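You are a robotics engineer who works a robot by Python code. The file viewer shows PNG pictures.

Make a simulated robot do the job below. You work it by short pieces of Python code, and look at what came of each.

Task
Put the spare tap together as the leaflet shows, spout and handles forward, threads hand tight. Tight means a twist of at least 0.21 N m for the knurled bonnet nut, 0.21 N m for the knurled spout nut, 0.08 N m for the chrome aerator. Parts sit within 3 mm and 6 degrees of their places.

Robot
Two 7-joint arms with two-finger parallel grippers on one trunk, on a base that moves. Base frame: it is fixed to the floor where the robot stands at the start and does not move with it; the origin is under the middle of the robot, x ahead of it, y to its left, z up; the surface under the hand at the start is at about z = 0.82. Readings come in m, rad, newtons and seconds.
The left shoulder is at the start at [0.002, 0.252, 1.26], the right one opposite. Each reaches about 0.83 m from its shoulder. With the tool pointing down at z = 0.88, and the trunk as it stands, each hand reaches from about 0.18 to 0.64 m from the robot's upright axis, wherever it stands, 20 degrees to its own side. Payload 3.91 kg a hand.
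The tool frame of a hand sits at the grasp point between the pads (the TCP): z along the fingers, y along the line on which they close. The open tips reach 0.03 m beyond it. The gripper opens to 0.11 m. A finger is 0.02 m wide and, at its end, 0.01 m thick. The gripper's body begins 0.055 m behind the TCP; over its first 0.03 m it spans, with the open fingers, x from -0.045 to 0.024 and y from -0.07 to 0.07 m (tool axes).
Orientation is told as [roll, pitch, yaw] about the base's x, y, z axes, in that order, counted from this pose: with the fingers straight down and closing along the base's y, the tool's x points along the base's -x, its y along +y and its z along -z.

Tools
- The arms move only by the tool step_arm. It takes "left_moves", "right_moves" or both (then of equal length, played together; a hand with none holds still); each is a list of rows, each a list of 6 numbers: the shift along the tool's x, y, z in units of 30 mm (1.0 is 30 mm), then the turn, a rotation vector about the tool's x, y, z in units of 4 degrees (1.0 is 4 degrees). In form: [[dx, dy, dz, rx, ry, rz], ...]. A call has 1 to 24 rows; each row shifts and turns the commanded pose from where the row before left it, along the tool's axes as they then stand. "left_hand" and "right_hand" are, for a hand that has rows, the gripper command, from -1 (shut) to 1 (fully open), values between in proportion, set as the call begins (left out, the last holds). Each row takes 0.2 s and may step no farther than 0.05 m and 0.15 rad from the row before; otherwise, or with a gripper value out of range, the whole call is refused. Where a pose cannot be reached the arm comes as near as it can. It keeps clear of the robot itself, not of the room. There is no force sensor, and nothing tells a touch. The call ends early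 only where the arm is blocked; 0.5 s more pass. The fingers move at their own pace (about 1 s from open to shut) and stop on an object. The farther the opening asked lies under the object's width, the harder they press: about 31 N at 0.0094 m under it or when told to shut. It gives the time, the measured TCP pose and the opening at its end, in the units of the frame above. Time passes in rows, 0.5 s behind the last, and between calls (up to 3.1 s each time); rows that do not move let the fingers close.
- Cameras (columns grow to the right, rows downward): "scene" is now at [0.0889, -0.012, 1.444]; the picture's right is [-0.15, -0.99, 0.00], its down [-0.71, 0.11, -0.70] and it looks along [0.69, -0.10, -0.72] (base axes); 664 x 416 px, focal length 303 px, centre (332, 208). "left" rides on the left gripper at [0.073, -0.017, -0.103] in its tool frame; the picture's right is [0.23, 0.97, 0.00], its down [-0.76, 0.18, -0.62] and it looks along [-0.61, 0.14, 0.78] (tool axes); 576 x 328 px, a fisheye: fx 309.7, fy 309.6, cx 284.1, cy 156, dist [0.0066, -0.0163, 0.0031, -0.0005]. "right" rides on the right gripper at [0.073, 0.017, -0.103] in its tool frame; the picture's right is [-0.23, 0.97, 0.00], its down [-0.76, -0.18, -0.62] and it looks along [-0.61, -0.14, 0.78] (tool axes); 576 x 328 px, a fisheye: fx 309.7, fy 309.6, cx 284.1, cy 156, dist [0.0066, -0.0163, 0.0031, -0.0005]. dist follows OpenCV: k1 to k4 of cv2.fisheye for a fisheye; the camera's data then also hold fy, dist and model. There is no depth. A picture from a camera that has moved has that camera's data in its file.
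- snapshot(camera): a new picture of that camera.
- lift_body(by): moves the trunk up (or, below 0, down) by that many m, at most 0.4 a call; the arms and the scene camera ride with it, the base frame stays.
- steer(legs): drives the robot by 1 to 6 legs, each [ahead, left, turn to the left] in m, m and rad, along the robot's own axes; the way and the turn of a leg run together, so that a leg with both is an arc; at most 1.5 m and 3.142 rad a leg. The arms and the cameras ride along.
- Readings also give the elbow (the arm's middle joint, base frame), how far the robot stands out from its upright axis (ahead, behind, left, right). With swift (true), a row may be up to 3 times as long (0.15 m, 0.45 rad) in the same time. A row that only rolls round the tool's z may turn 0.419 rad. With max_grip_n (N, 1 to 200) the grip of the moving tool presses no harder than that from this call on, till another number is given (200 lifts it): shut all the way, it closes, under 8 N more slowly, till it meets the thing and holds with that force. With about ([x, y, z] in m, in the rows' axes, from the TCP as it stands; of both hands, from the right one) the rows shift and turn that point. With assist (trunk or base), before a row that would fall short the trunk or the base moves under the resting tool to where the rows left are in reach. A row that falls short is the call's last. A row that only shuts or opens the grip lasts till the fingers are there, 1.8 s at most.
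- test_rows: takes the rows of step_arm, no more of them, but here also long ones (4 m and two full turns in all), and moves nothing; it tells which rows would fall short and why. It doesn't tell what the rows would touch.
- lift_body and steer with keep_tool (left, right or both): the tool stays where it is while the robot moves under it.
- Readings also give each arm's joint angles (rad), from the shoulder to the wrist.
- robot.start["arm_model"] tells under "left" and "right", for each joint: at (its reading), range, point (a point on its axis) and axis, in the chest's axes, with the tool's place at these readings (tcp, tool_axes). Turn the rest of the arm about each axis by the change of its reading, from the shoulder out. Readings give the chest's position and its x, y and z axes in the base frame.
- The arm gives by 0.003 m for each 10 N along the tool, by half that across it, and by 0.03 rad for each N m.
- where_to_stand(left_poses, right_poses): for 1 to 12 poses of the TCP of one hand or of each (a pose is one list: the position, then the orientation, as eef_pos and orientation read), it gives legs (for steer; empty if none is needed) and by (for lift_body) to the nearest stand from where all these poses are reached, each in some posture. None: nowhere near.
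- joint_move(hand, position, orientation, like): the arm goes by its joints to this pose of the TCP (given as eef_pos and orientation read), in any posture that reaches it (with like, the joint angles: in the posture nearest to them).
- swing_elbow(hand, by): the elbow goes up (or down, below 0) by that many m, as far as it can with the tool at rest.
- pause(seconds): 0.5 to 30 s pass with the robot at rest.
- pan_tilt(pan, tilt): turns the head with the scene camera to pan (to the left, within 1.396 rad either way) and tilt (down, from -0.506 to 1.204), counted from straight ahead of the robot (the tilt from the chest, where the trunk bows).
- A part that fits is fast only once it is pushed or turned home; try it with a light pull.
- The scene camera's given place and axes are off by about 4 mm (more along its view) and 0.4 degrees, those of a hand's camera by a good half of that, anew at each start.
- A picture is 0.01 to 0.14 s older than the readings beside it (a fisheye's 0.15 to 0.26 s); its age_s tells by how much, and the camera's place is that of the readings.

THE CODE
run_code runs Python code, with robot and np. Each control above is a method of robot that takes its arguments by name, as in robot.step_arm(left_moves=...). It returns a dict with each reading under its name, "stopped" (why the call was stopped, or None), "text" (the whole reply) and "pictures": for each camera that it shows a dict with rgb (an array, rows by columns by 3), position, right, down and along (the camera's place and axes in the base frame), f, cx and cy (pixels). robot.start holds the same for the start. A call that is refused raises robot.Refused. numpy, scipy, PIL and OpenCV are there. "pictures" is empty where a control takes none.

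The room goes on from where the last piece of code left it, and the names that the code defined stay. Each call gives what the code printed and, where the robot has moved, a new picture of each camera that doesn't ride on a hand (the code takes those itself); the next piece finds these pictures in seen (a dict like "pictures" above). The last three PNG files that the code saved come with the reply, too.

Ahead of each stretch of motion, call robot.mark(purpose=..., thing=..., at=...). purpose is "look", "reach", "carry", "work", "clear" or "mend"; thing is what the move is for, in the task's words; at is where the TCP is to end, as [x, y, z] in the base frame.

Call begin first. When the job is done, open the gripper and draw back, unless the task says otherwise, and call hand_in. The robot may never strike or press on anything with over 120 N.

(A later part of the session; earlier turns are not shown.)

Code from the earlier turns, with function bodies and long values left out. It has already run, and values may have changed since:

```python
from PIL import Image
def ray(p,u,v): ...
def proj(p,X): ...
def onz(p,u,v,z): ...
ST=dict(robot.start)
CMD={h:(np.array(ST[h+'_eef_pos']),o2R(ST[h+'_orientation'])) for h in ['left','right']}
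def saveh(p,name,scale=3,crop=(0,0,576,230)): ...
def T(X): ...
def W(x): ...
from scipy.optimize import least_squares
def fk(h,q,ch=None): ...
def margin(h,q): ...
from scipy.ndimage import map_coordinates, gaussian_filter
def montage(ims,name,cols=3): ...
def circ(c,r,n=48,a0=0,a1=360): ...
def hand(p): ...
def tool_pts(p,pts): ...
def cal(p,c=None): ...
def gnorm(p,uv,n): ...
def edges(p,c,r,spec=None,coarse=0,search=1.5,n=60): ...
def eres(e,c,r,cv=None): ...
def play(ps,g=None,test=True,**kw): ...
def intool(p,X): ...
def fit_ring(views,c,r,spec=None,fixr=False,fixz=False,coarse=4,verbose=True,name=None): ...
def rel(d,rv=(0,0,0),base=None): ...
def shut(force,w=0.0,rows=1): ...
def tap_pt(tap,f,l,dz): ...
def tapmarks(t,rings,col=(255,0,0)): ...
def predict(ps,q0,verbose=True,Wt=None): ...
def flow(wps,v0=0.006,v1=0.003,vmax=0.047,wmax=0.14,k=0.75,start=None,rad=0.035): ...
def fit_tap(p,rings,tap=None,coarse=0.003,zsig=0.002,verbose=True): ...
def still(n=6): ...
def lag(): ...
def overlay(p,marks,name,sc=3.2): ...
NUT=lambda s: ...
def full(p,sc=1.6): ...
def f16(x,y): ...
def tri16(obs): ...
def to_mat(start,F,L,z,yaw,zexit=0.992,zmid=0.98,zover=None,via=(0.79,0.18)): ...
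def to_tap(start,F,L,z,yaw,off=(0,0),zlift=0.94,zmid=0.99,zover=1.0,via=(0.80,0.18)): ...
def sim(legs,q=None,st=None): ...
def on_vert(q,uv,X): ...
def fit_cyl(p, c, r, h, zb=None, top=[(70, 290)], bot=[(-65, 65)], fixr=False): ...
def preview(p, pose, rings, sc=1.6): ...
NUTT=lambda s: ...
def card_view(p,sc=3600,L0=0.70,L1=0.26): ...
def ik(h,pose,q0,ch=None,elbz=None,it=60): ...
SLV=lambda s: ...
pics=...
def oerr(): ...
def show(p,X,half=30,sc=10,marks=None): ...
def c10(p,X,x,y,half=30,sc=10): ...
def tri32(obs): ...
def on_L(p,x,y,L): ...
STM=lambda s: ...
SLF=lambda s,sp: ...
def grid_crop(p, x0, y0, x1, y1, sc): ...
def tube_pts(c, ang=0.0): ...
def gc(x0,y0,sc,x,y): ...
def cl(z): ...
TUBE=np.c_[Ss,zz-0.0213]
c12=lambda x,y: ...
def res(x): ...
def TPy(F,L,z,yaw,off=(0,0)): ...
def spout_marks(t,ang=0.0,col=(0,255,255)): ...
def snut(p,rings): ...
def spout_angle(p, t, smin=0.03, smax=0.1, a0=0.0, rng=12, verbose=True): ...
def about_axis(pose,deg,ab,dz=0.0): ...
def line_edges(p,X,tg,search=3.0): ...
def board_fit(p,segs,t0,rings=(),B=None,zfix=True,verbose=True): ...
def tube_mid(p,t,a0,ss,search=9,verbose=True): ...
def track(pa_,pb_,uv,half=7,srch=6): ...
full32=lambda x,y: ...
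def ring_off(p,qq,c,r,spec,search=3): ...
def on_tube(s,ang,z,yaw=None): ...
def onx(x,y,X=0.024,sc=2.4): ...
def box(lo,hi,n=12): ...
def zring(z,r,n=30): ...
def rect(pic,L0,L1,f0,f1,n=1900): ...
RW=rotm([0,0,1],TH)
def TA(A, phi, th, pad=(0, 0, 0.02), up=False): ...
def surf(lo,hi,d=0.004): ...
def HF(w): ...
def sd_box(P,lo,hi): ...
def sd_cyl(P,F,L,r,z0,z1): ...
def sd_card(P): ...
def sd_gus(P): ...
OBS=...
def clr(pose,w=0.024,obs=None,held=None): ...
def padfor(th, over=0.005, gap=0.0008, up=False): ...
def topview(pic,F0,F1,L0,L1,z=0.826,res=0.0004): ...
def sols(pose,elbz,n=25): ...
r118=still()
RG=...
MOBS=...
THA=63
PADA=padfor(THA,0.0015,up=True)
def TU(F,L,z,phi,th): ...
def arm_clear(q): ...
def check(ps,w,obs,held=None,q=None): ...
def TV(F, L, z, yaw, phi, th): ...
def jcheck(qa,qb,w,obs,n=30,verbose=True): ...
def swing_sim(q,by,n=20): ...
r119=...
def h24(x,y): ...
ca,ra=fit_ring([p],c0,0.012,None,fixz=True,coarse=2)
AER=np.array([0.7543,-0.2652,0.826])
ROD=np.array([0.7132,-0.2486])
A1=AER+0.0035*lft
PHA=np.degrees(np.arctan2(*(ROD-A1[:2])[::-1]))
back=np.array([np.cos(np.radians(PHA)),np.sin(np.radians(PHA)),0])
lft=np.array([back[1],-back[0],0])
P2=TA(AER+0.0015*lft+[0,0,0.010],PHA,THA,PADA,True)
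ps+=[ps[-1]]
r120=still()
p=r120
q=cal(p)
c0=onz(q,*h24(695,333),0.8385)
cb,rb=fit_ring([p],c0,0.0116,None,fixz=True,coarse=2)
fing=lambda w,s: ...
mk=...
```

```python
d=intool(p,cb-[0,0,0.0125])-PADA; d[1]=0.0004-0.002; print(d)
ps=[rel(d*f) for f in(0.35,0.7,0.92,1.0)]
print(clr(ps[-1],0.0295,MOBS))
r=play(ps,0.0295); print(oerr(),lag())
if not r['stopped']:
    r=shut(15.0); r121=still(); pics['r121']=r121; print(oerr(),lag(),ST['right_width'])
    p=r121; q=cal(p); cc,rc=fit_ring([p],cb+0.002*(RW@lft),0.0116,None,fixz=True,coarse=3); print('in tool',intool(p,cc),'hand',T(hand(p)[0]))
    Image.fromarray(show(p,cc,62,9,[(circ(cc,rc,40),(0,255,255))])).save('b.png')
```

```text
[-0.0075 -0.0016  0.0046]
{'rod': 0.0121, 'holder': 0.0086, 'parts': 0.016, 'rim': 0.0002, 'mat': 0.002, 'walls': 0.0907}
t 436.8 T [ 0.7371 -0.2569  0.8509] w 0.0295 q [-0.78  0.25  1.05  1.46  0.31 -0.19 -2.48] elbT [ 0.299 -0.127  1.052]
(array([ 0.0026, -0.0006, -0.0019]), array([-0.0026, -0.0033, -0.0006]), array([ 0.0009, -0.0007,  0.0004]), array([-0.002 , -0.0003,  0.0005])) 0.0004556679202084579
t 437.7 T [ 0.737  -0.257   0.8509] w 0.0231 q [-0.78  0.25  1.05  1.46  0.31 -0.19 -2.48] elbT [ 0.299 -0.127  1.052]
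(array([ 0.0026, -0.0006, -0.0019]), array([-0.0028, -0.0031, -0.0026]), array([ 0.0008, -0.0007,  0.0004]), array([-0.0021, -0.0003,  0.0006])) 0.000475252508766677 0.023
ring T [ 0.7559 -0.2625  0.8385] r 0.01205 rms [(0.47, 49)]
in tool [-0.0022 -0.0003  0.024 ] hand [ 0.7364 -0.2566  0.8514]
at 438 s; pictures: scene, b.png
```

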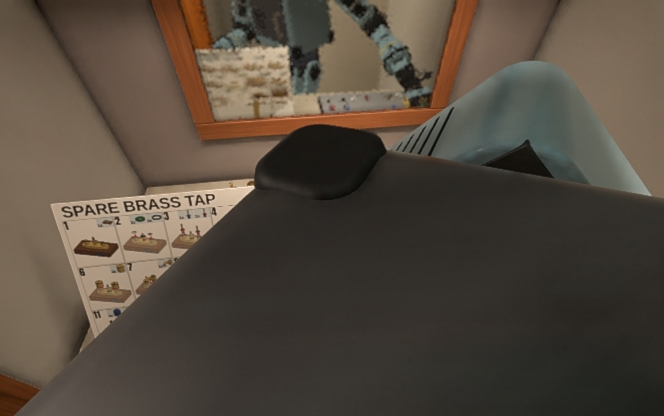

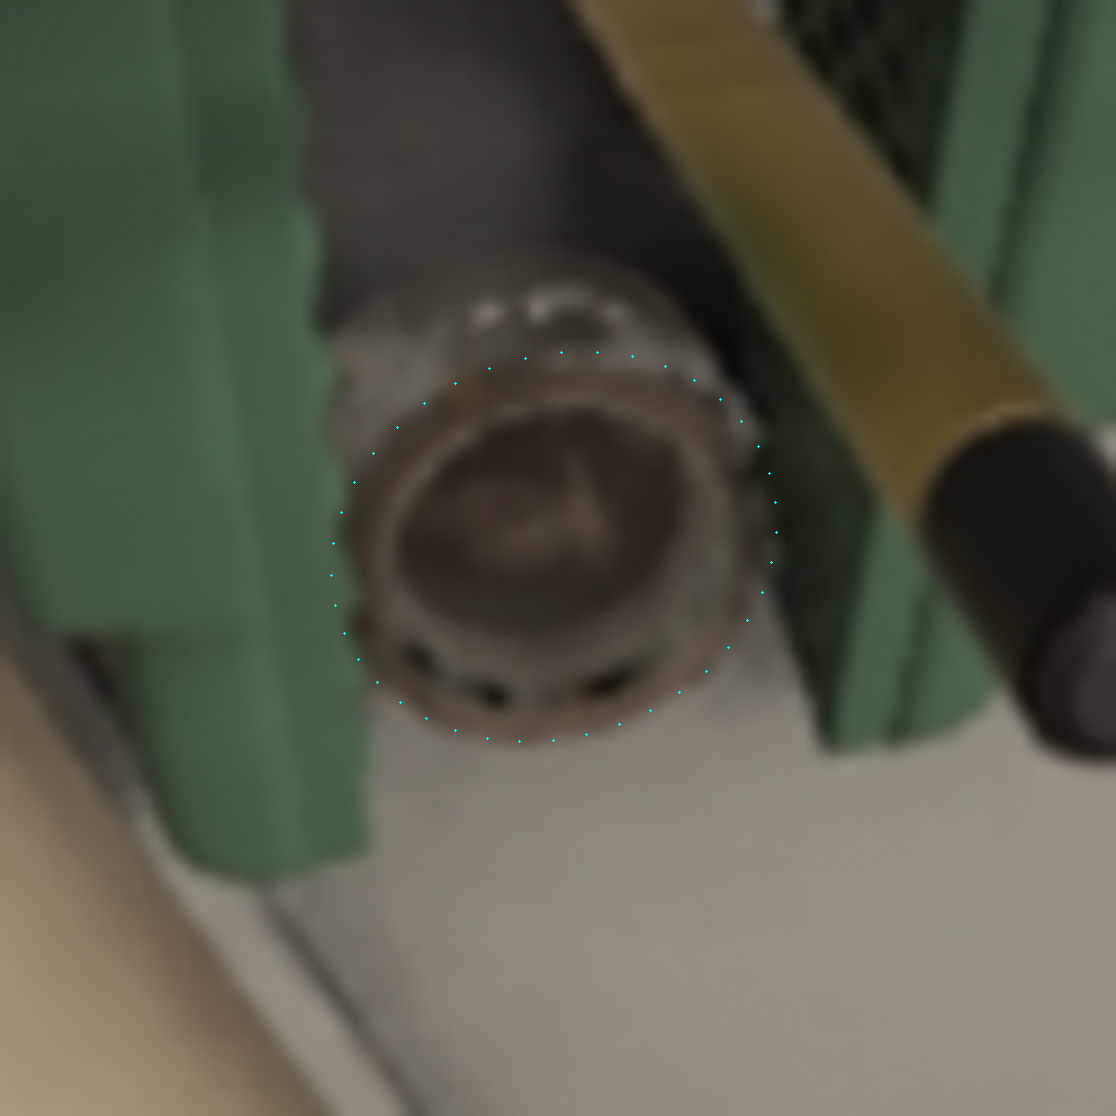

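```python
HT=np.array([-0.0013,0.0,0.0235]); UPT=CMD['right'][1].T@np.array([0,0,1.0]); print(UPT)
ex=np.cross([0,1,0],UPT)
aer_pts=np.concatenate([HT-UPT*h+0.012*(np.outer(np.cos(a_),[0,1,0])+np.outer(np.sin(a_),ex)) for h in(0,0.006,0.0125) for a_ in [np.linspace(0,2*np.pi,24,endpoint=False)]])
TAa=lambda F,L,z,phi,th=THA:TA([F,L,z],phi,th,HT,True)
a0=T(CMD['right'][0]+CMD['right'][1]@HT); print(a0)
OUT=np.array([0.7085,0.3885])
PH0=256; u=lambda phi:np.array([np.cos(np.radians(phi)),np.sin(np.radians(phi))])
E0=OUT+0.022*u(PH0)
wps=[TAa(a0[0],a0[1],a0[2]+0.098,PHA+2),TAa(0.77,-0.10,0.94,190),TAa(0.745,0.15,0.925,240),TAa(*(OUT+0.09*u(PH0+8)),0.899,PH0+2),TAa(*E0,0.898,PH0)]
ps=flow(wps,v0=0.008,v1=0.004,wmax=0.145,rad=0.03); print(len(ps))
OB2={**OBS,**{k:MOBS[k] for k in('rod','holder','parts')},'collar':lambda P:np.minimum(sd_cyl(P,*OUT,0.0107,0.909,0.926),sd_cyl(P,*OUT,0.0085,0.902,0.926))}
out=check(ps,0.0231,OB2,held=aer_pts)
for (q,_),x in list(zip(out,ps))[::2]: print(np.round(T(x[0]),3),np.round(q,2),np.round(T(fk('right',q)[2][3]),2))
o2=check([TAa(*OUT,0.903,f) for f in np.arange(252,290,4)],0.0231,OBS,q=out[-1][0])
for (q,_),f in zip(o2,np.arange(252,290,4)): print(f,np.round(q,2),arm_clear(q),clr(TAa(*OUT,0.9045,f),0.0231))
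```

```text
[ 0.891 -0.    -0.454]
[ 0.7556 -0.2624  0.8387]
19
end q [-0.39  1.25 -0.13  1.94 -0.6  -0.07 -1.5 ] elb [ 0.587 -0.075  1.151] min clear 0.094 at row 18 max j2 1.25 min margin [0.   0.66 1.47 0.49 1.93 1.73 0.  ] err 0.0231
{'card': (0.0243, 16), 'gusset': (0.0299, 18), 'tube': (0.0139, 18), 'tap': (0.0438, 18), 'table': (0.0091, 0), 'walls': (0.09, 1), 'rod': (0.0077, 2), 'holder': (0.0112, 0), 'parts': (0.0234, 0), 'collar': (0.0043, 18)}
arm: card 0.035 lowest 0.899 wall 0.123 max dq [0.19 0.11 0.22 0.12 1.46 0.23 1.46]
[ 0.736 -0.256  0.859] [-0.8   0.26  1.06  1.48  0.32 -0.2  -2.47] [ 0.3  -0.13  1.06]
[ 0.737 -0.248  0.924] [-0.97  0.27  1.1   1.67  0.41 -0.28 -2.43] [ 0.28 -0.16  1.1 ]
[ 0.744 -0.164  0.95 ] [-1.11  0.31  1.02  1.85  0.47 -0.21 -2.45] [ 0.28 -0.18  1.14]
[ 0.747 -0.075  0.95 ] [-1.15  0.39  0.94  1.94  0.81 -0.12 -2.84] [ 0.31 -0.19  1.16]
[0.743 0.004 0.945] [-1.15  0.5   0.84  2.    0.89 -0.08 -3.  ] [ 0.34 -0.19  1.16]
[0.738 0.083 0.94 ] [-1.15  0.68  0.72  2.02  0.84 -0.   -3.  ] [ 0.4  -0.19  1.17]
[0.724 0.17  0.93 ] [-1.08  0.86  0.65  1.96 -0.64  0.23 -1.55] [ 0.46 -0.17  1.16]
[0.702 0.26  0.915] [-0.88  1.05  0.4   1.96 -0.65  0.15 -1.56] [ 0.52 -0.14  1.15]
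[0.697 0.332 0.91 ] [-0.52  1.22 -0.    1.94 -0.62 -0.02 -1.51] [ 0.58 -0.09  1.15]
[0.698 0.347 0.91 ] [-0.39  1.25 -0.13  1.94 -0.6  -0.07 -1.5 ] [ 0.59 -0.07  1.15]
end q [ 0.11  1.2  -0.39  1.54 -0.68  0.73 -1.64] elb [ 0.61  -0.026  1.127] min clear 0.068 at row 0 max j2 1.3 min margin [0.97 1.27 2.17 0.56 2.19 1.27 1.37] err 0.0
{'card': (0.0166, 0), 'gusset': (0.013, 0), 'tube': (-0.0003, 9), 'tap': (0.0116, 9), 'table': (0.0663, 0), 'walls': (0.1431, 9)}
arm: card 0.009 lowest 0.958 wall 0.258 max dq [0.06 0.02 0.04 0.06 0.03 0.11 0.02]
252 [-0.16  1.3  -0.37  1.96 -0.51 -0.21 -1.51] (0.009, 0.963, 0.259) {'card': 0.0164, 'gusset': 0.0134, 'tube': 0.0013, 'tap': 0.047, 'table': 0.0678, 'walls': 0.2173}
256 [-0.18  1.29 -0.34  1.92 -0.54 -0.1  -1.51] (0.018, 0.963, 0.259) {'card': 0.0251, 'gusset': 0.0199, 'tube': 0.0013, 'tap': 0.0469, 'table': 0.0678, 'walls': 0.2123}
260 [-0.18  1.28 -0.31  1.88 -0.56  0.   -1.52] (0.028, 0.963, 0.258) {'card': 0.0314, 'gusset': 0.0262, 'tube': 0.0012, 'tap': 0.0468, 'table': 0.0678, 'walls': 0.2075}
264 [-0.17  1.28 -0.29  1.84 -0.57  0.11 -1.53] (0.037, 0.962, 0.26) {'card': 0.0371, 'gusset': 0.0325, 'tube': 0.0012, 'tap': 0.0436, 'table': 0.0678, 'walls': 0.2029}
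268 [-0.15  1.27 -0.29  1.8  -0.58  0.22 -1.55] (0.046, 0.962, 0.262) {'card': 0.0431, 'gusset': 0.0387, 'tube': 0.0012, 'tap': 0.0386, 'table': 0.0678, 'walls': 0.1986}
272 [-0.11  1.26 -0.3   1.75 -0.59  0.32 -1.57] (0.055, 0.961, 0.266) {'card': 0.0493, 'gusset': 0.0449, 'tube': 0.0012, 'tap': 0.0346, 'table': 0.0678, 'walls': 0.1918}
276 [-0.06  1.25 -0.32  1.7  -0.61  0.42 -1.59] (0.063, 0.96, 0.27) {'card': 0.0557, 'gusset': 0.0508, 'tube': 0.0012, 'tap': 0.0315, 'table': 0.0678, 'walls': 0.182}
280 [-0.01  1.23 -0.34  1.65 -0.63  0.53 -1.61] (0.067, 0.96, 0.276) {'card': 0.0624, 'gusset': 0.0559, 'tube': 0.001, 'tap': 0.0248, 'table': 0.0678, 'walls': 0.1686}
284 [ 0.05  1.22 -0.36  1.6  -0.65  0.63 -1.62] (0.07, 0.959, 0.283) {'card': 0.0691, 'gusset': 0.0573, 'tube': -0.0002, 'tap': 0.0181, 'table': 0.0678, 'walls': 0.1556}
288 [ 0.11  1.2  -0.39  1.54 -0.68  0.73 -1.64] (0.073, 0.958, 0.291) {'card': 0.0755, 'gusset': 0.0589, 'tube': -0.0016, 'tap': 0.0119, 'table': 0.0678, 'walls': 0.1431}
at 438 s; pictures: none, as the robot has not moved
```

```python
q0=np.array(ST['right_joint angles']); res=[]
endw=[TAa(*(OUT+0.09*u(PH0+8)),0.899,PH0+2),TAa(*E0,0.898,PH0)]
for F1 in (0.79,0.84):
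  for ph1 in (165,178,190):
    for th1 in (48,56,63):
      for ph2 in (215,235):
        ps=flow([TAa(a0[0]+0.002,a0[1],a0[2]+0.098,PHA+1,THA-1),TAa(F1,-0.10,0.93,ph1,th1),TAa(F1-0.02,0.14,0.915,ph2,(th1+63)/2)]+endw,v0=0.008,v1=0.004,wmax=0.145,rad=0.03)
        o=predict(ps,q0,False); Q=np.array([q for q,_ in o]); mg=np.min([margin('right',q) for q in Q],0)
        print(F1,ph1,th1,ph2,len(ps),'margin',np.round(mg[[0,6]],2),'dq',np.round(np.abs(np.diff(Q,axis=0)).max(),2),'err',round(max(e for _,e in o),4),'end',np.round(Q[-1],2),np.round(fk('right',Q[-1])[2][3][2],2))
```

```text
0.79 165 48 215 21 margin [0.15 0.3 ] dq 0.23 err 0.0 end [-0.41  1.18 -0.06  1.94  0.57 -0.06 -2.71] 1.13
0.79 165 48 235 22 margin [0. 0.] dq 0.99 err 0.0155 end [-0.4   1.22 -0.1   1.94 -0.06 -0.05 -2.05] 1.14
0.79 165 56 215 21 margin [0.17 0.35] dq 0.23 err 0.0 end [-0.41  1.19 -0.07  1.94  0.51 -0.06 -2.65] 1.14
0.79 165 56 235 22 margin [0. 0.] dq 1.22 err 0.0138 end [-0.4   1.23 -0.11  1.94 -0.31 -0.06 -1.8 ] 1.15
0.79 165 63 215 21 margin [0.19 0.4 ] dq 0.22 err 0.0 end [-0.41  1.19 -0.07  1.94  0.46 -0.06 -2.59] 1.14
0.79 165 63 235 22 margin [0.   0.46] dq 0.46 err 0.0008 end [-0.4   1.22 -0.1   1.94 -0.05 -0.05 -2.07] 1.14
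0.79 178 48 215 20 margin [0.07 0.34] dq 0.24 err 0.0 end [-0.41  1.19 -0.07  1.94  0.52 -0.06 -2.66] 1.14
0.79 178 48 235 20 margin [0. 0.] dq 1.12 err 0.017 end [-0.4   1.23 -0.11  1.94 -0.19 -0.06 -1.92] 1.14
0.79 178 56 215 20 margin [0.15 0.37] dq 0.23 err 0.0 end [-0.41  1.19 -0.07  1.94  0.49 -0.06 -2.63] 1.14
0.79 178 56 235 20 margin [0. 0.] dq 1.34 err 0.0154 end [-0.39  1.24 -0.12  1.94 -0.42 -0.06 -1.69] 1.15
0.79 178 63 215 20 margin [0.18 0.4 ] dq 0.22 err 0.0 end [-0.41  1.19 -0.07  1.94  0.45 -0.06 -2.59] 1.14
0.79 178 63 235 20 margin [0.   0.47] dq 0.71 err 0.0018 end [-0.4   1.23 -0.11  1.94 -0.26 -0.06 -1.85] 1.15
0.79 190 48 215 20 margin [0.   0.03] dq 0.25 err 0.0 end [-0.41  1.16 -0.04  1.94  0.81 -0.08 -2.97] 1.13
0.79 190 48 235 19 margin [0. 0.] dq 1.12 err 0.0188 end [-0.4   1.23 -0.11  1.94 -0.2  -0.06 -1.91] 1.14
0.79 190 56 215 20 margin [0.   0.28] dq 0.23 err 0.0 end [-0.41  1.18 -0.06  1.94  0.58 -0.07 -2.73] 1.13
0.79 190 56 235 19 margin [0. 0.] dq 1.31 err 0.017 end [-0.39  1.24 -0.12  1.94 -0.39 -0.06 -1.71] 1.15
0.79 190 63 215 20 margin [0.06 0.41] dq 0.22 err 0.0 end [-0.41  1.19 -0.07  1.94  0.45 -0.06 -2.58] 1.14
0.79 190 63 235 19 margin [0. 0.] dq 1.14 err 0.0107 end [-0.39  1.24 -0.12  1.94 -0.43 -0.06 -1.67] 1.15
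0.84 165 48 215 21 margin [0.15 0.25] dq 0.23 err 0.0 end [-0.41  1.18 -0.06  1.94  0.61 -0.07 -2.75] 1.13
0.84 165 48 235 22 margin [0. 0.] dq 1.36 err 0.0199 end [-0.4   1.24 -0.12  1.94 -0.37 -0.06 -1.74] 1.15
0.84 165 56 215 21 margin [0.17 0.33] dq 0.22 err 0.0 end [-0.41  1.18 -0.07  1.94  0.53 -0.06 -2.67] 1.13
0.84 165 56 235 22 margin [0. 0.] dq 1.22 err 0.0129 end [-0.4   1.23 -0.11  1.94 -0.33 -0.06 -1.77] 1.15
0.84 165 63 215 21 margin [0.19 0.4 ] dq 0.21 err 0.0 end [-0.41  1.19 -0.07  1.94  0.47 -0.06 -2.6 ] 1.14
0.84 165 63 235 22 margin [0.   0.47] dq 0.24 err 0.0 end [-0.4   1.2  -0.08  1.94  0.22 -0.06 -2.35] 1.14
0.84 178 48 215 20 margin [0.1  0.32] dq 0.23 err 0.0 end [-0.41  1.18 -0.06  1.94  0.54 -0.06 -2.68] 1.13
0.84 178 48 235 21 margin [0. 0.] dq 1.43 err 0.0207 end [-0.39  1.24 -0.12  1.94 -0.43 -0.06 -1.67] 1.15
0.84 178 56 215 20 margin [0.16 0.36] dq 0.22 err 0.0 end [-0.41  1.19 -0.07  1.94  0.5  -0.06 -2.64] 1.14
0.84 178 56 235 21 margin [0. 0.] dq 1.19 err 0.0112 end [-0.39  1.24 -0.12  1.94 -0.39 -0.06 -1.72] 1.15
0.84 178 63 215 20 margin [0.19 0.41] dq 0.21 err 0.0 end [-0.41  1.19 -0.07  1.94  0.46 -0.06 -2.59] 1.14
0.84 178 63 235 21 margin [0.   0.49] dq 0.23 err 0.0002 end [-0.4   1.21 -0.09  1.94  0.15 -0.05 -2.27] 1.14
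0.84 190 48 215 20 margin [0.   0.07] dq 0.25 err 0.0 end [-0.41  1.16 -0.05  1.94  0.78 -0.08 -2.94] 1.13
0.84 190 48 235 20 margin [0. 0.] dq 1.4 err 0.0223 end [-0.39  1.24 -0.12  1.94 -0.41 -0.06 -1.69] 1.15
0.84 190 56 215 20 margin [0.   0.34] dq 0.22 err 0.0 end [-0.41  1.19 -0.07  1.94  0.52 -0.06 -2.66] 1.14
0.84 190 56 235 20 margin [0. 0.] dq 1.44 err 0.0169 end [-0.39  1.24 -0.12  1.94 -0.44 -0.06 -1.66] 1.15
0.84 190 63 215 20 margin [0.1  0.42] dq 0.21 err 0.0 end [-0.41  1.19 -0.07  1.94  0.45 -0.06 -2.58] 1.14
0.84 190 63 235 20 margin [0.   0.53] dq 0.5 err 0.0019 end [-0.4   1.22 -0.1   1.94 -0.12 -0.05 -2.  ] 1.14
at 438 s; pictures: none, as the robot has not moved
```

```python
ps=flow([TAa(a0[0]+0.002,a0[1],a0[2]+0.102,PHA+1),TAa(0.80,-0.10,0.935,178),TAa(0.785,0.13,0.915,215)]+endw,v0=0.008,v1=0.004,wmax=0.145,rad=0.028); ps+=[ps[-1]]
out=check(ps,0.0231,OB2,held=aer_pts); print(len(ps))
C=[clr(x,0.0231,OB2,aer_pts) for x in ps]; print([c['card'] for c in C][-9:],[c['gusset'] for c in C][-9:],[c['rod'] for c in C][:6])
if min(min(c['card'],c['gusset']) for c in C)>0.018 and min(c['rod'] for c in C)>0.007:
    robot.mark(purpose='carry',thing='chrome aerator',at=[float(x) for x in TAa(*OUT,0.904,PH0)[0]])
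    r=play(ps); r122=still(); pics['r122']=r122; print(oerr()); saveh(r122,'a.png',2.4,(0,0,576,260))
```

```text
end q [-0.41  1.19 -0.07  1.94  0.45 -0.06 -2.59] elb [ 0.576 -0.08   1.136] min clear 0.094 at row 19 max j2 1.21 min margin [0.17 0.66 1.45 0.49 2.41 1.56 0.41] err 0.0
{'card': (0.0243, 17), 'gusset': (0.0299, 19), 'tube': (0.0139, 19), 'tap': (0.0427, 15), 'table': (0.0089, 0), 'walls': (0.0904, 1), 'rod': (0.0082, 2), 'holder': (0.0112, 0), 'parts': (0.0232, 0), 'collar': (0.0043, 19)}
arm: card 0.035 lowest 0.899 wall 0.126 max dq [0.22 0.13 0.21 0.12 0.05 0.08 0.03]
21
[0.1183, 0.0953, 0.0733, 0.0516, 0.0319, 0.0243, 0.0245, 0.0246, 0.0246] [0.1774, 0.1426, 0.1078, 0.0706, 0.0421, 0.0375, 0.033, 0.0299, 0.0299] [0.0091, 0.0091, 0.0082, 0.0311, 0.0451, 0.071]
t 442.8 T [0.6975 0.3472 0.91  ] w 0.023 q [-0.4   1.2  -0.08  1.93  0.39 -0.05 -2.52] elbT [ 0.578 -0.084  1.138]
(array([ 0.0056,  0.0044, -0.0008]), array([ 0.0051,  0.0035, -0.0015]), array([-0.0008, -0.0002,  0.0002]), array([-0.0004, -0.0006,  0.002 ]))
at 443 s; pictures: scene, a.png
```

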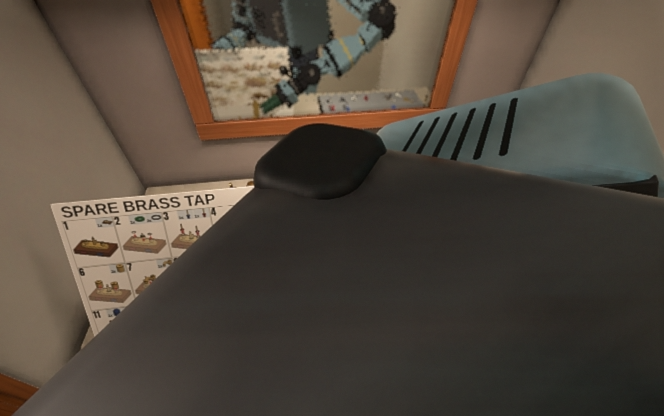

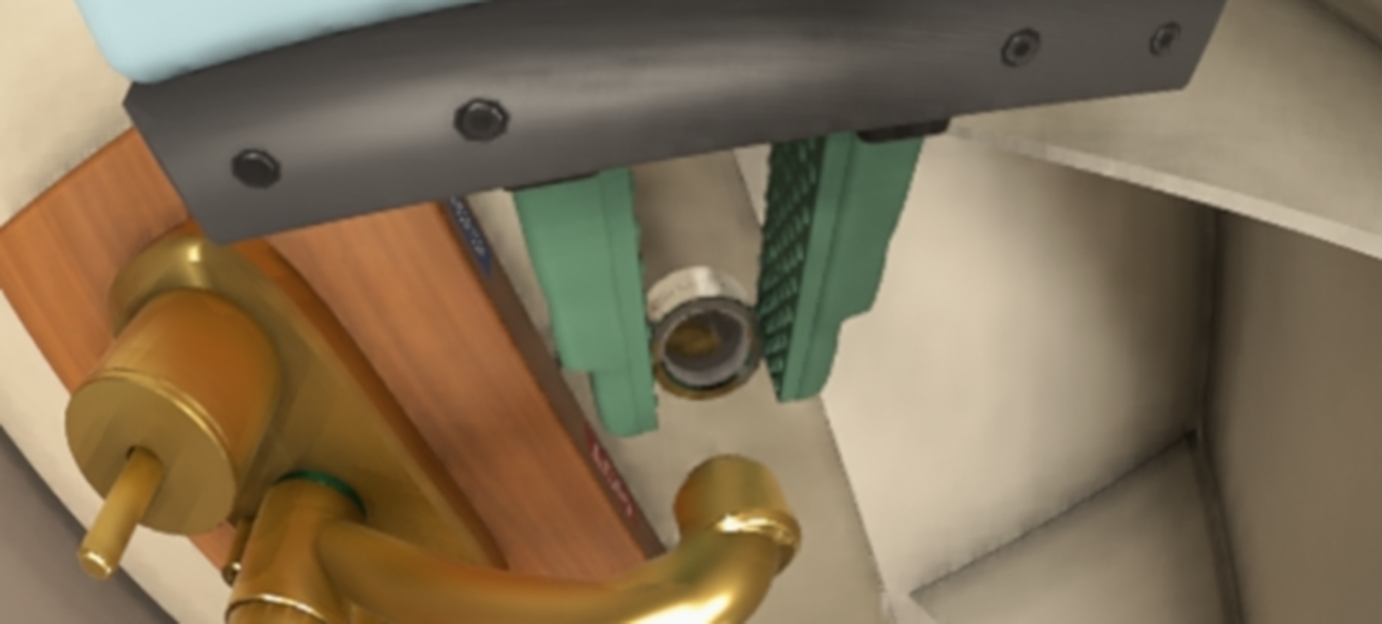

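```python
p=r122; q=cal(p); print('hand',T(hand(p)[0]),'cmd',T(CMD['right'][0]))
RG2=[(0,-0.051,0.0432,0.004,[(60,300)]),(0,-0.051,0.0145,0.0212,[(-100,100)]),(0,-0.051,-0.0245,0.0212,[(-60,60)]),(0,0,0.019,0.0143,[(-60,60)]),(0,0,-0.0213,0.0147,[(-60,60)])]
t=fit_tap(p,RG2,dict(c=W([0.8175,0.388,0.8948]),yaw=0.002),coarse=0.003,zsig=0.002)
ca,ra=fit_ring([p],tool_pts(p,HT),0.012,[(-60,60),(120,240)],fixz=True,coarse=2); print('aerator in tool',intool(p,ca))
co,ro=fit_ring([p],onz(q,*h24(730,500),0.910),0.0107,[(-85,85)],fixz=True,coarse=4); print('collar in tool',intool(p,co))
mk=[(circ(ca,ra,40),(0,255,255)),(circ(co,ro,40),(255,0,0)),(circ(co+[0,0,0.013],ro,40),(0,255,0))]
Xm=(ca+co)/2+[0,0,0.003]
montage([show(p,Xm,70,7,mk),show(p,Xm,70,7)],'b.png')
overlay(p,tapmarks(t,RG2)+spout_marks(t,-0.5),'c.png',3.0)
```

```text
hand [0.6983 0.3482 0.9099] cmd [0.6983 0.3474 0.9098]
tap T [0.8203 0.3889 0.8944] yaw 0.09 rms [(0.41, 31), (0.51, 23), (0.36, 17), (0.75, 11), (0.31, 20)]
ring T [0.703  0.3674 0.8981] r 0.01206 rms [(0.26, 39)]
aerator in tool [-0.0016 -0.      0.0229]
ring T [0.7112 0.3936 0.91  ] r 0.00982 rms [(0.58, 28)]
collar in tool [0.0214 0.0016 0.0421]
at 443 s; pictures: b.png, c.png
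```

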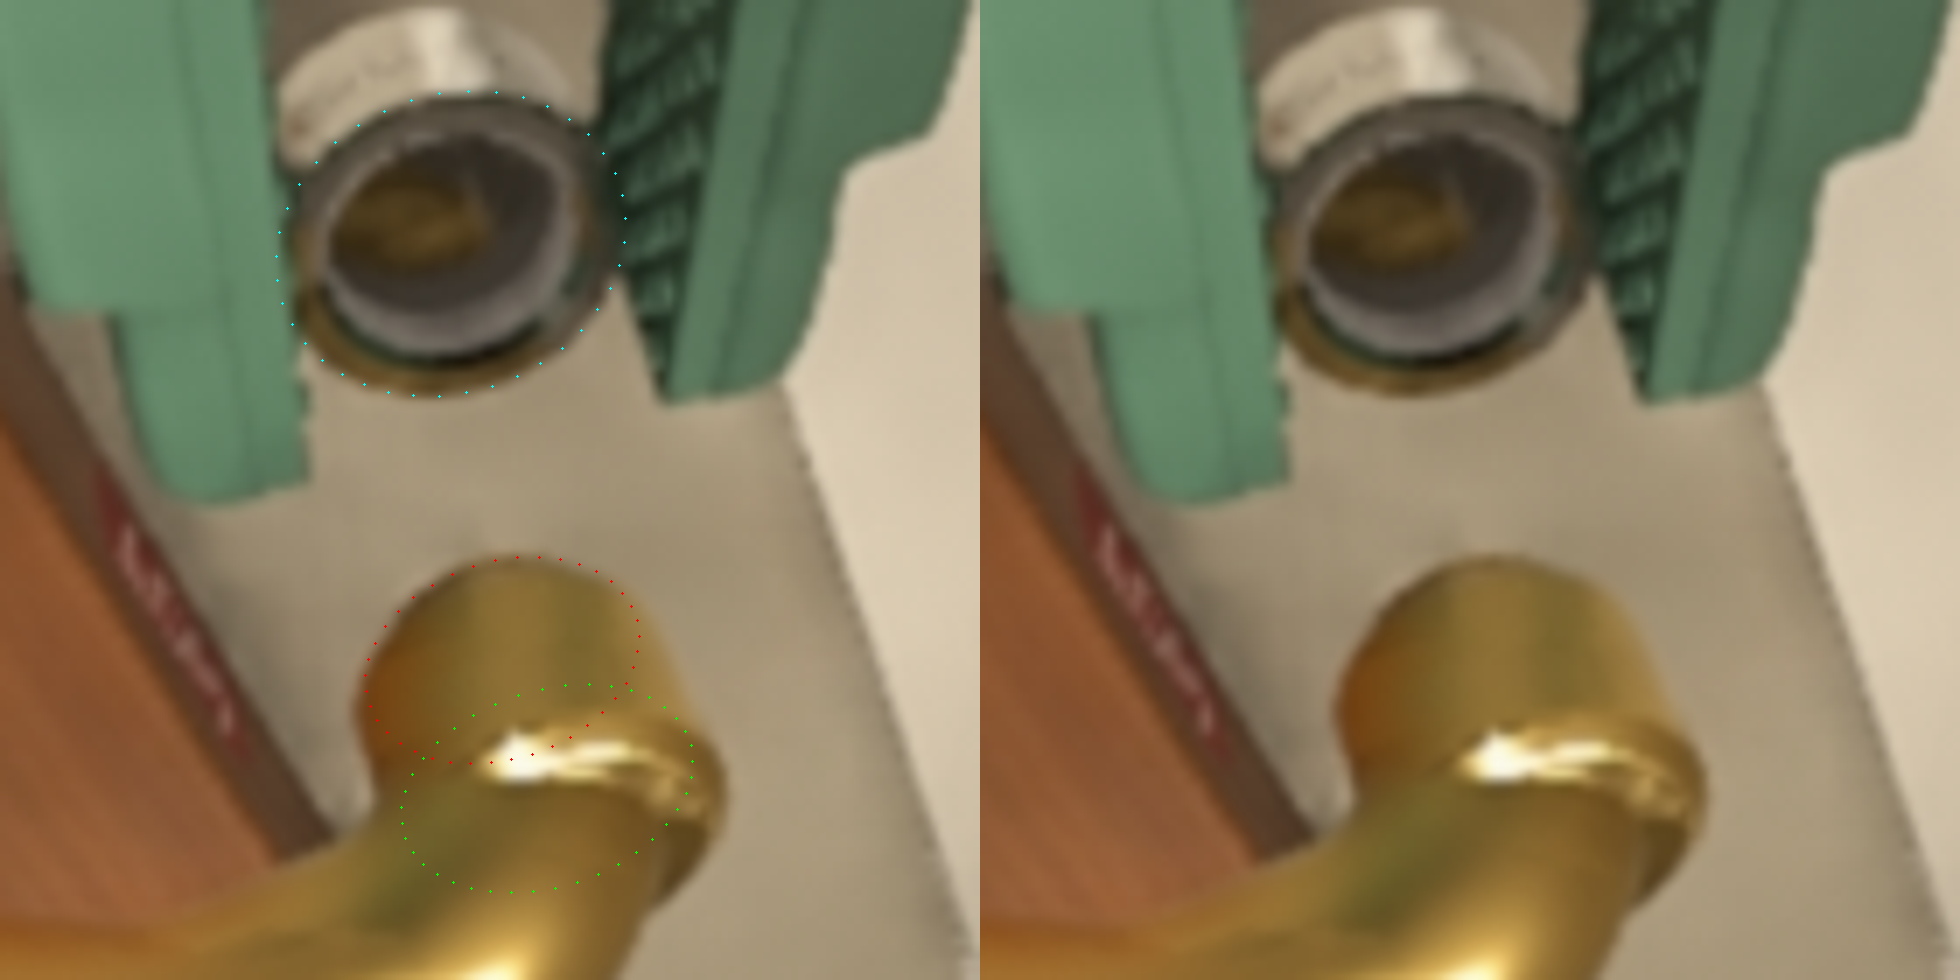

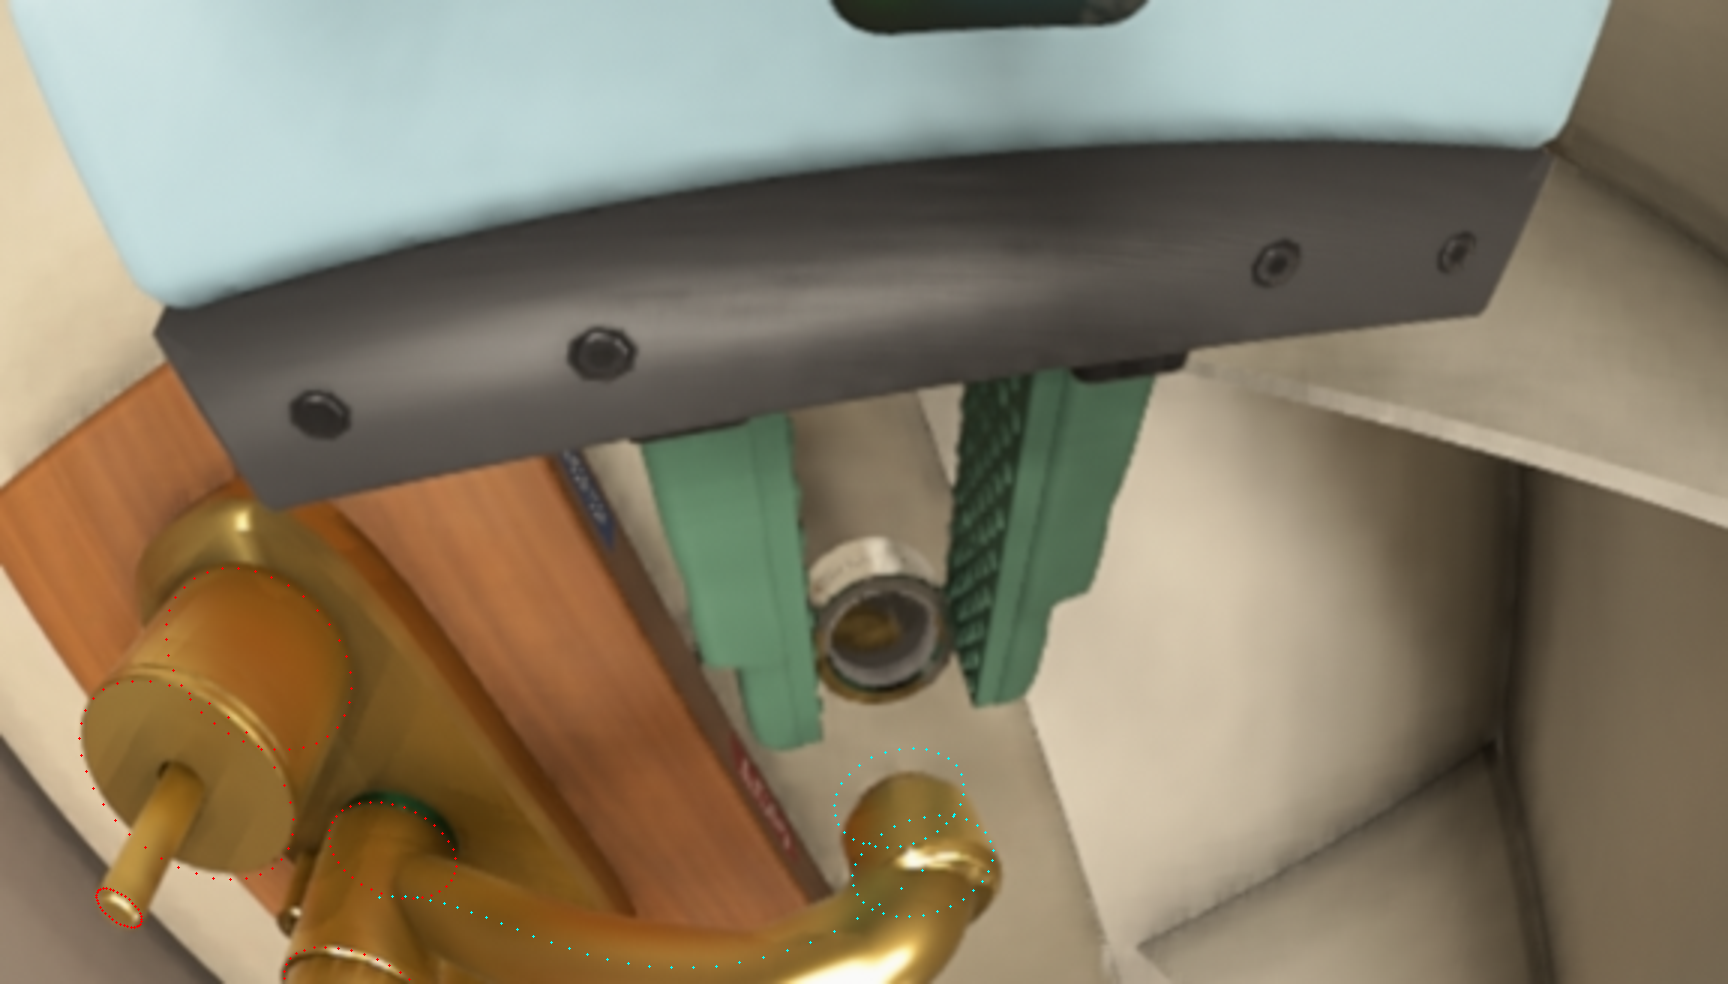

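```python
t122=t
t118=fit_tap(r118,RG,dict(c=W([0.8175,0.388,0.8955]),yaw=0.002),coarse=0.002,zsig=0.002)
def sil_edges(p,c,r,z0,z1,n=8,search=3):
    # the two outline lines of an upright cylinder between z0 and z1 above c
    q=cal(p); o=np.array(q['position']); out=[]
    for sg in (1,-1):
        for dz in np.linspace(z0,z1,n): out.append((sg,dz))
    return out
def sil_pt(q,c,r,sg,dz):
    o=np.array(q['position']); d=(o-c)[:2]; D=np.linalg.norm(d); a=np.arctan2(d[1],d[0])+sg*np.arccos(r/D)
    return c+np.array([r*np.cos(a),r*np.sin(a),dz]),np.array([np.cos(a),np.sin(a),0])
def outline(p,c,r,spec,sides,search=2.5):
    q=cal(p); e=edges(p,c,r,spec,0,search=search); S=[]
    for sg,z0,z1 in sides:
        for dz in np.linspace(z0,z1,7):
            X,n=sil_pt(q,c,r,sg,dz); uv=proj(q,X); tg=proj(q,X+[0,0,0.001])-uv; N=np.array([tg[1],-tg[0]]); N/=np.linalg.norm(N)
            ds=np.arange(-search,search+.01,.1); g=gnorm(p,uv+ds[:,None]*N,N[None]); i=g.argmax()
            if 0<i<len(ds)-1 and g[i]>2: S.append((sg,dz,uv+ds[i]*N,N))
    return e,S
def ores(p,eS,c,r):
    q=cal(p); e,S=eS; return np.r_[eres(e,c,r),[(proj(q,sil_pt(q,c,r,sg,dz)[0])-uv)@N for sg,dz,uv,N in S]]
V=[(r122,t122,[(-80,80)],[(1,0.001,0.005),(-1,0.001,0.005)]),(r118,t118,[(-85,70)],[(1,0.001,0.008)])]
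x=np.array([-0.1078,0.0023,0.018,0.0104])
for it in range(4):
    E=[outline(p_,tap_pt(t_,*x[:3]),x[3],sp,sd,3 if it==0 else 1.5) for p_,t_,sp,sd in V]
    so=least_squares(lambda y:np.concatenate([ores(v[0],e_,tap_pt(v[1],*y[:3]),y[3]) for v,e_ in zip(V,E)]),x,x_scale=0.001,loss='soft_l1',f_scale=0.3); x=so.x
print(x,np.sqrt(np.mean(so.fun**2)),[(len(e_[0]['a']),len(e_[1])) for e_ in E]); XO=x
co=tap_pt(t122,*x[:3]); print(T(co),intool(r122,co))
montage([show(p_,tap_pt(t_,*x[:3]),36,11,[(circ(tap_pt(t_,*x[:3]),x[3],50),(255,0,0)),(circ(tap_pt(t_,*x[:3])+[0,0,0.011],x[3],50),(0,255,0))]) for p_,t_,_,_ in V],'b.png')
```

```text
tap T [0.817  0.3884 0.8968] yaw 0.22 rms [(0.53, 31), (0.53, 16), (0.63, 15), (0.45, 16)]
[-0.1079  0.0031  0.0161  0.0095] 0.64473009387092 [(14, 7), (7, 5)]
[0.7124 0.3919 0.9105] [0.0212 0.0032 0.0406]
at 443 s; pictures: b.png
```

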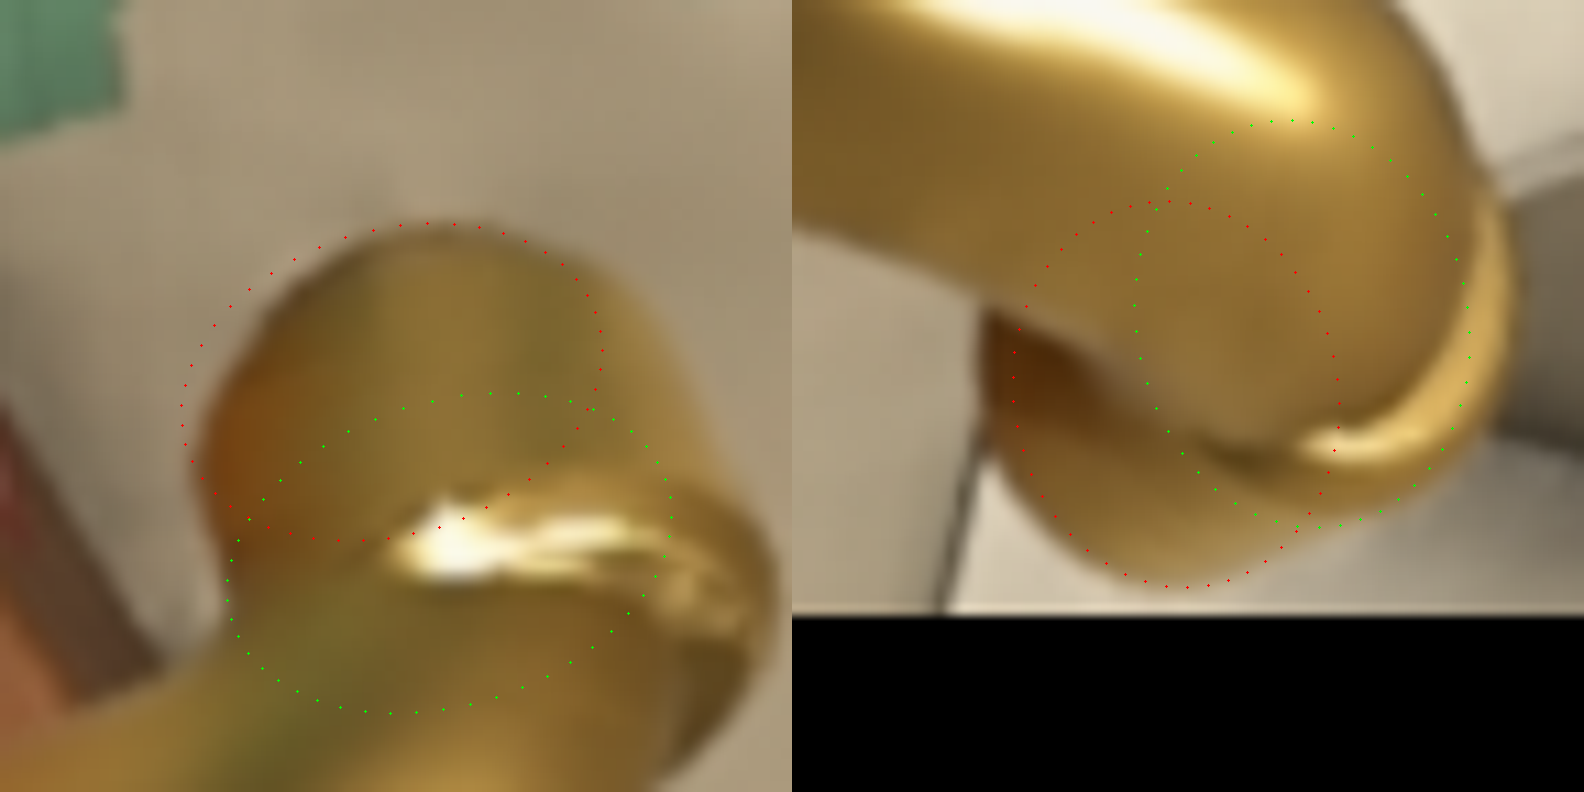

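```python
from scipy.ndimage import map_coordinates
def brass_outline(p,c,r,a0,a1,sides,search=5,na=33):
    # outline points (by the blue channel / yellowness) along the foot arc and the sides of an upright cylinder
    q=cal(p); I=p['rgbf']; Y=(I[...,0]+I[...,1]-2*I[...,2]); o=np.array(q['position']); az=np.arctan2(*(o-c)[1::-1]); out=[]
    X=[(c+r*np.array([np.cos(az+a),np.sin(az+a),0]),np.array([-np.sin(az+a),np.cos(az+a),0]),np.array([np.cos(az+a),np.sin(az+a),0])) for a in np.radians(np.linspace(a0,a1,na))]
    for sg,z0,z1 in sides: X+=[(sil_pt(q,c,r,sg,dz)[0],np.array([0,0,1.0]),sil_pt(q,c,r,sg,dz)[1]) for dz in np.linspace(z0,z1,6)]
    for x_,tg,n in X:
        uv=proj(q,x_); t2=proj(q,x_+tg*0.0005)-uv; N=np.array([t2[1],-t2[0]]); N/=np.linalg.norm(N)
        if (proj(q,x_+n*0.0005)-uv)@N<0: N=-N
        ds=np.arange(-search,search+.01,.1); P_=uv+ds[:,None]*N; B=map_coordinates(I[...,2],[P_[:,1],P_[:,0]],order=3,mode='nearest'); g=np.gradient(gaussian_filter(B,3)); i=g.argmax()
        if 0<i<len(ds)-1 and g[i]>0.3 and P_[i,1]>1: out.append(P_[i])
    return np.array(out)
def cyl_dist(p,uv,c,r,h=0.012):
    # signed distance (m) of each pixel's ray from an upright cylinder with foot centre c
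    q=cal(p); o=np.array(q['position']); D=np.array([ray(q,*x) for x in uv]); zs=c[2]+np.linspace(0,h,49)
    Pz=o+D[:,None]*((zs[None]-o[2])/D[:,2:3])[...,None]; return np.linalg.norm(Pz[...,:2]-c[:2],axis=2).min(1)-r
x=np.array([-0.1085,0.003,0.017,0.0107]); V=[(r122,t122,-88,88,[(1,0.001,0.005),(-1,0.001,0.005)]),(r118,t118,-88,88,[(1,0.001,0.008)])]
for it in range(2):
    O=[brass_outline(p_,tap_pt(t_,*x[:3]),x[3],a0_,a1_,sd,5 if it==0 else 2.5) for p_,t_,a0_,a1_,sd in V]
    so=least_squares(lambda y:np.concatenate([cyl_dist(v[0],o_,tap_pt(v[1],*y[:3]),y[3])/0.0005 for v,o_ in zip(V,O)]),x,x_scale=0.001,loss='soft_l1',f_scale=0.3); x=so.x
print(np.round(x,5)); print(np.round(so.fun*0.5,2)); XO=x
co=tap_pt(t122,*x[:3]); print(T(co),intool(r122,co))
montage([show(v[0],tap_pt(v[1],*x[:3]),36,11,[(circ(tap_pt(v[1],*x[:3]),x[3],50),(255,0,0)),(circ(tap_pt(v[1],*x[:3])+[0,0,0.011],x[3],50),(0,255,0)),(np.array([onz(cal(v[0]),*uv,0.9) for uv in o_]),(0,0,255))]) for v,o_ in zip(V,O)],'b.png')
```

```text
[-0.1083  0.0035  0.0167  0.0099]
[ 0.75  0.73  0.66  0.39  0.27  0.04 -0.1  -0.31 -0.07  0.    0.31  0.22  0.23  0.25  0.14  0.02 -0.16 -0.34 -0.52 -0.57 -0.8  -0.9  -1.   -1.03
 -1.   -0.98 -0.96 -0.94 -0.88 -0.77 -0.68 -0.55  0.1   0.12  0.17  0.12  0.07  0.12  0.12  0.77  0.81  0.76  0.71  0.7   0.75  1.4   1.35  1.36
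  1.36  1.3   1.23  1.28  1.21  1.07  0.88  0.69  0.44  0.36  0.01 -0.05 -0.28 -0.35 -0.47 -0.54 -0.71 -0.94 -0.97 -1.05 -1.08 -1.06 -1.11 -1.1
 -1.09 -1.09 -1.13]
[0.7119 0.3923 0.911 ] [0.0218 0.0026 0.0407]
at 443 s; pictures: b.png
```

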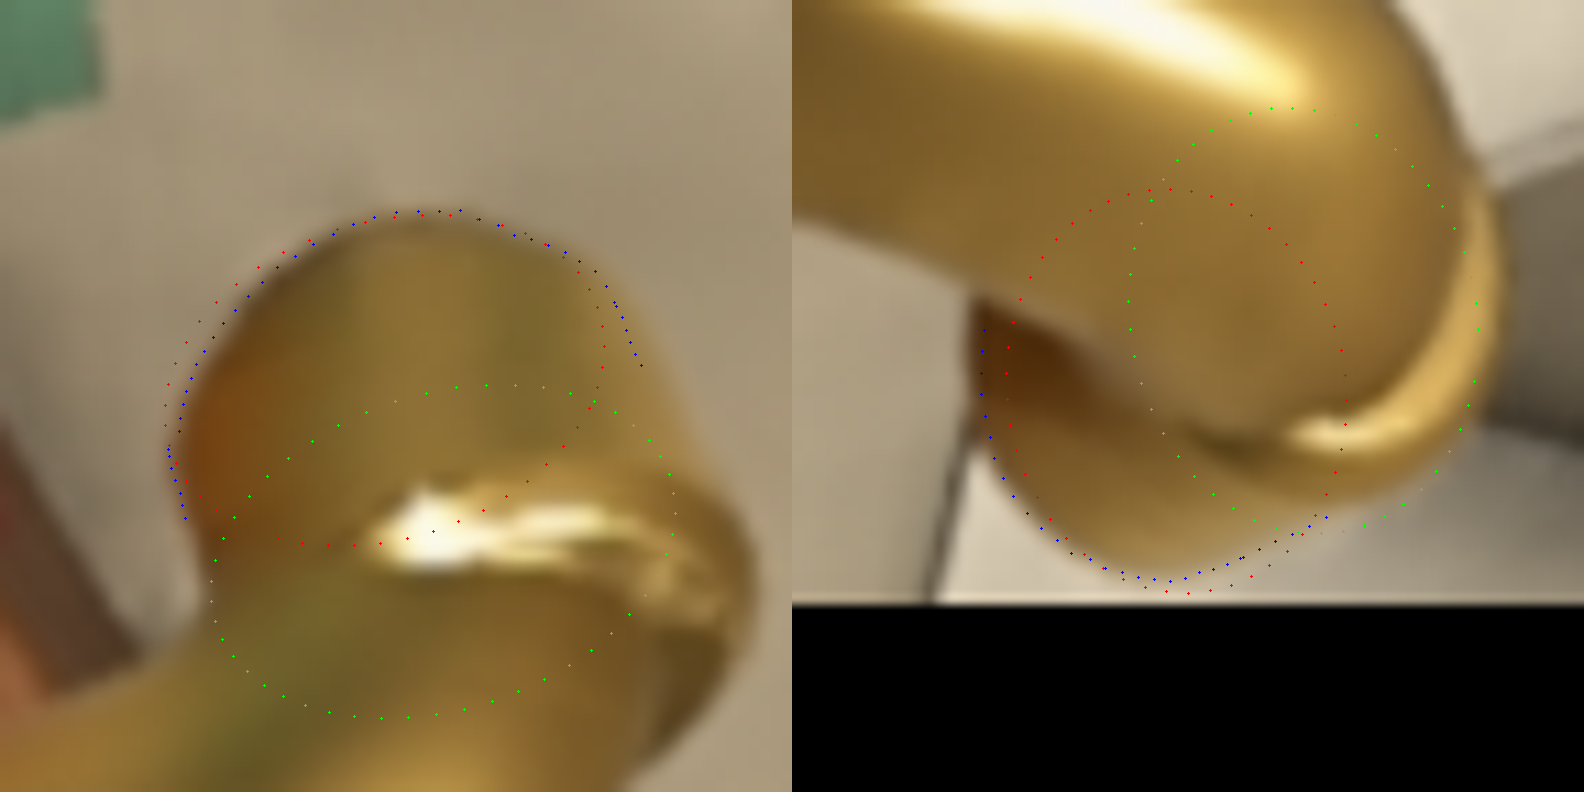

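```python
p=r122
SEG3=[((-0.069,-0.045,-0.0435),(-0.069,0.015,-0.0435)),((-0.01,-0.1075,-0.0435),(0.03,-0.1075,-0.0435))]
tb=board_fit(p,SEG3,t122,RG2,zfix=False)
def tube_outline(p,t,ang,smin=0.02,smax=0.105):
    q=cal(p); o=np.array(q['position']); sel=TUBE[(TUBE[:,0]>smin)&(TUBE[:,0]<smax)][::3]; a=np.radians(ang)
    C=np.array([tap_pt(t,-s*np.cos(a),-s*np.sin(a),z) for s,z in sel]); n=np.cross(C-o,np.gradient(C,axis=0)); n/=np.linalg.norm(n,axis=1)[:,None]
    return np.r_[C+n*0.0094,C-n*0.0094]
brd=np.array([tap_pt(tb,*x) for x in box([-0.069,-0.1075,-0.0745],[0.069,0.1077,-0.0435],40)])
overlay(p,tapmarks(tb,RG2)+[(tube_outline(p,tb,-0.5),(0,255,255)),(tube_outline(p,tb,-3.5),(0,0,255)),(brd,(0,255,0))],'c.png',3.4)
print(spout_angle(p,tb,0.03,0.09,-2,8))
```

```text
tap [0.8187 0.3879 0.896 ] yaw -0.32 line res [0.2, -0.34]
code190:12: RuntimeWarning: Mean of empty slice.
  uv,N,ok,n=outl(ang); g=np.sqrt(np.minimum(gnorm(p,uv[ok],N[ok]),25)); side=(np.arange(2*n)<n)[ok]; sc.append([g[side].mean(),g[~side].mean()])
spout angle -10.0 sides [-10.   -4.2]
-10.0
at 443 s; pictures: c.png
```

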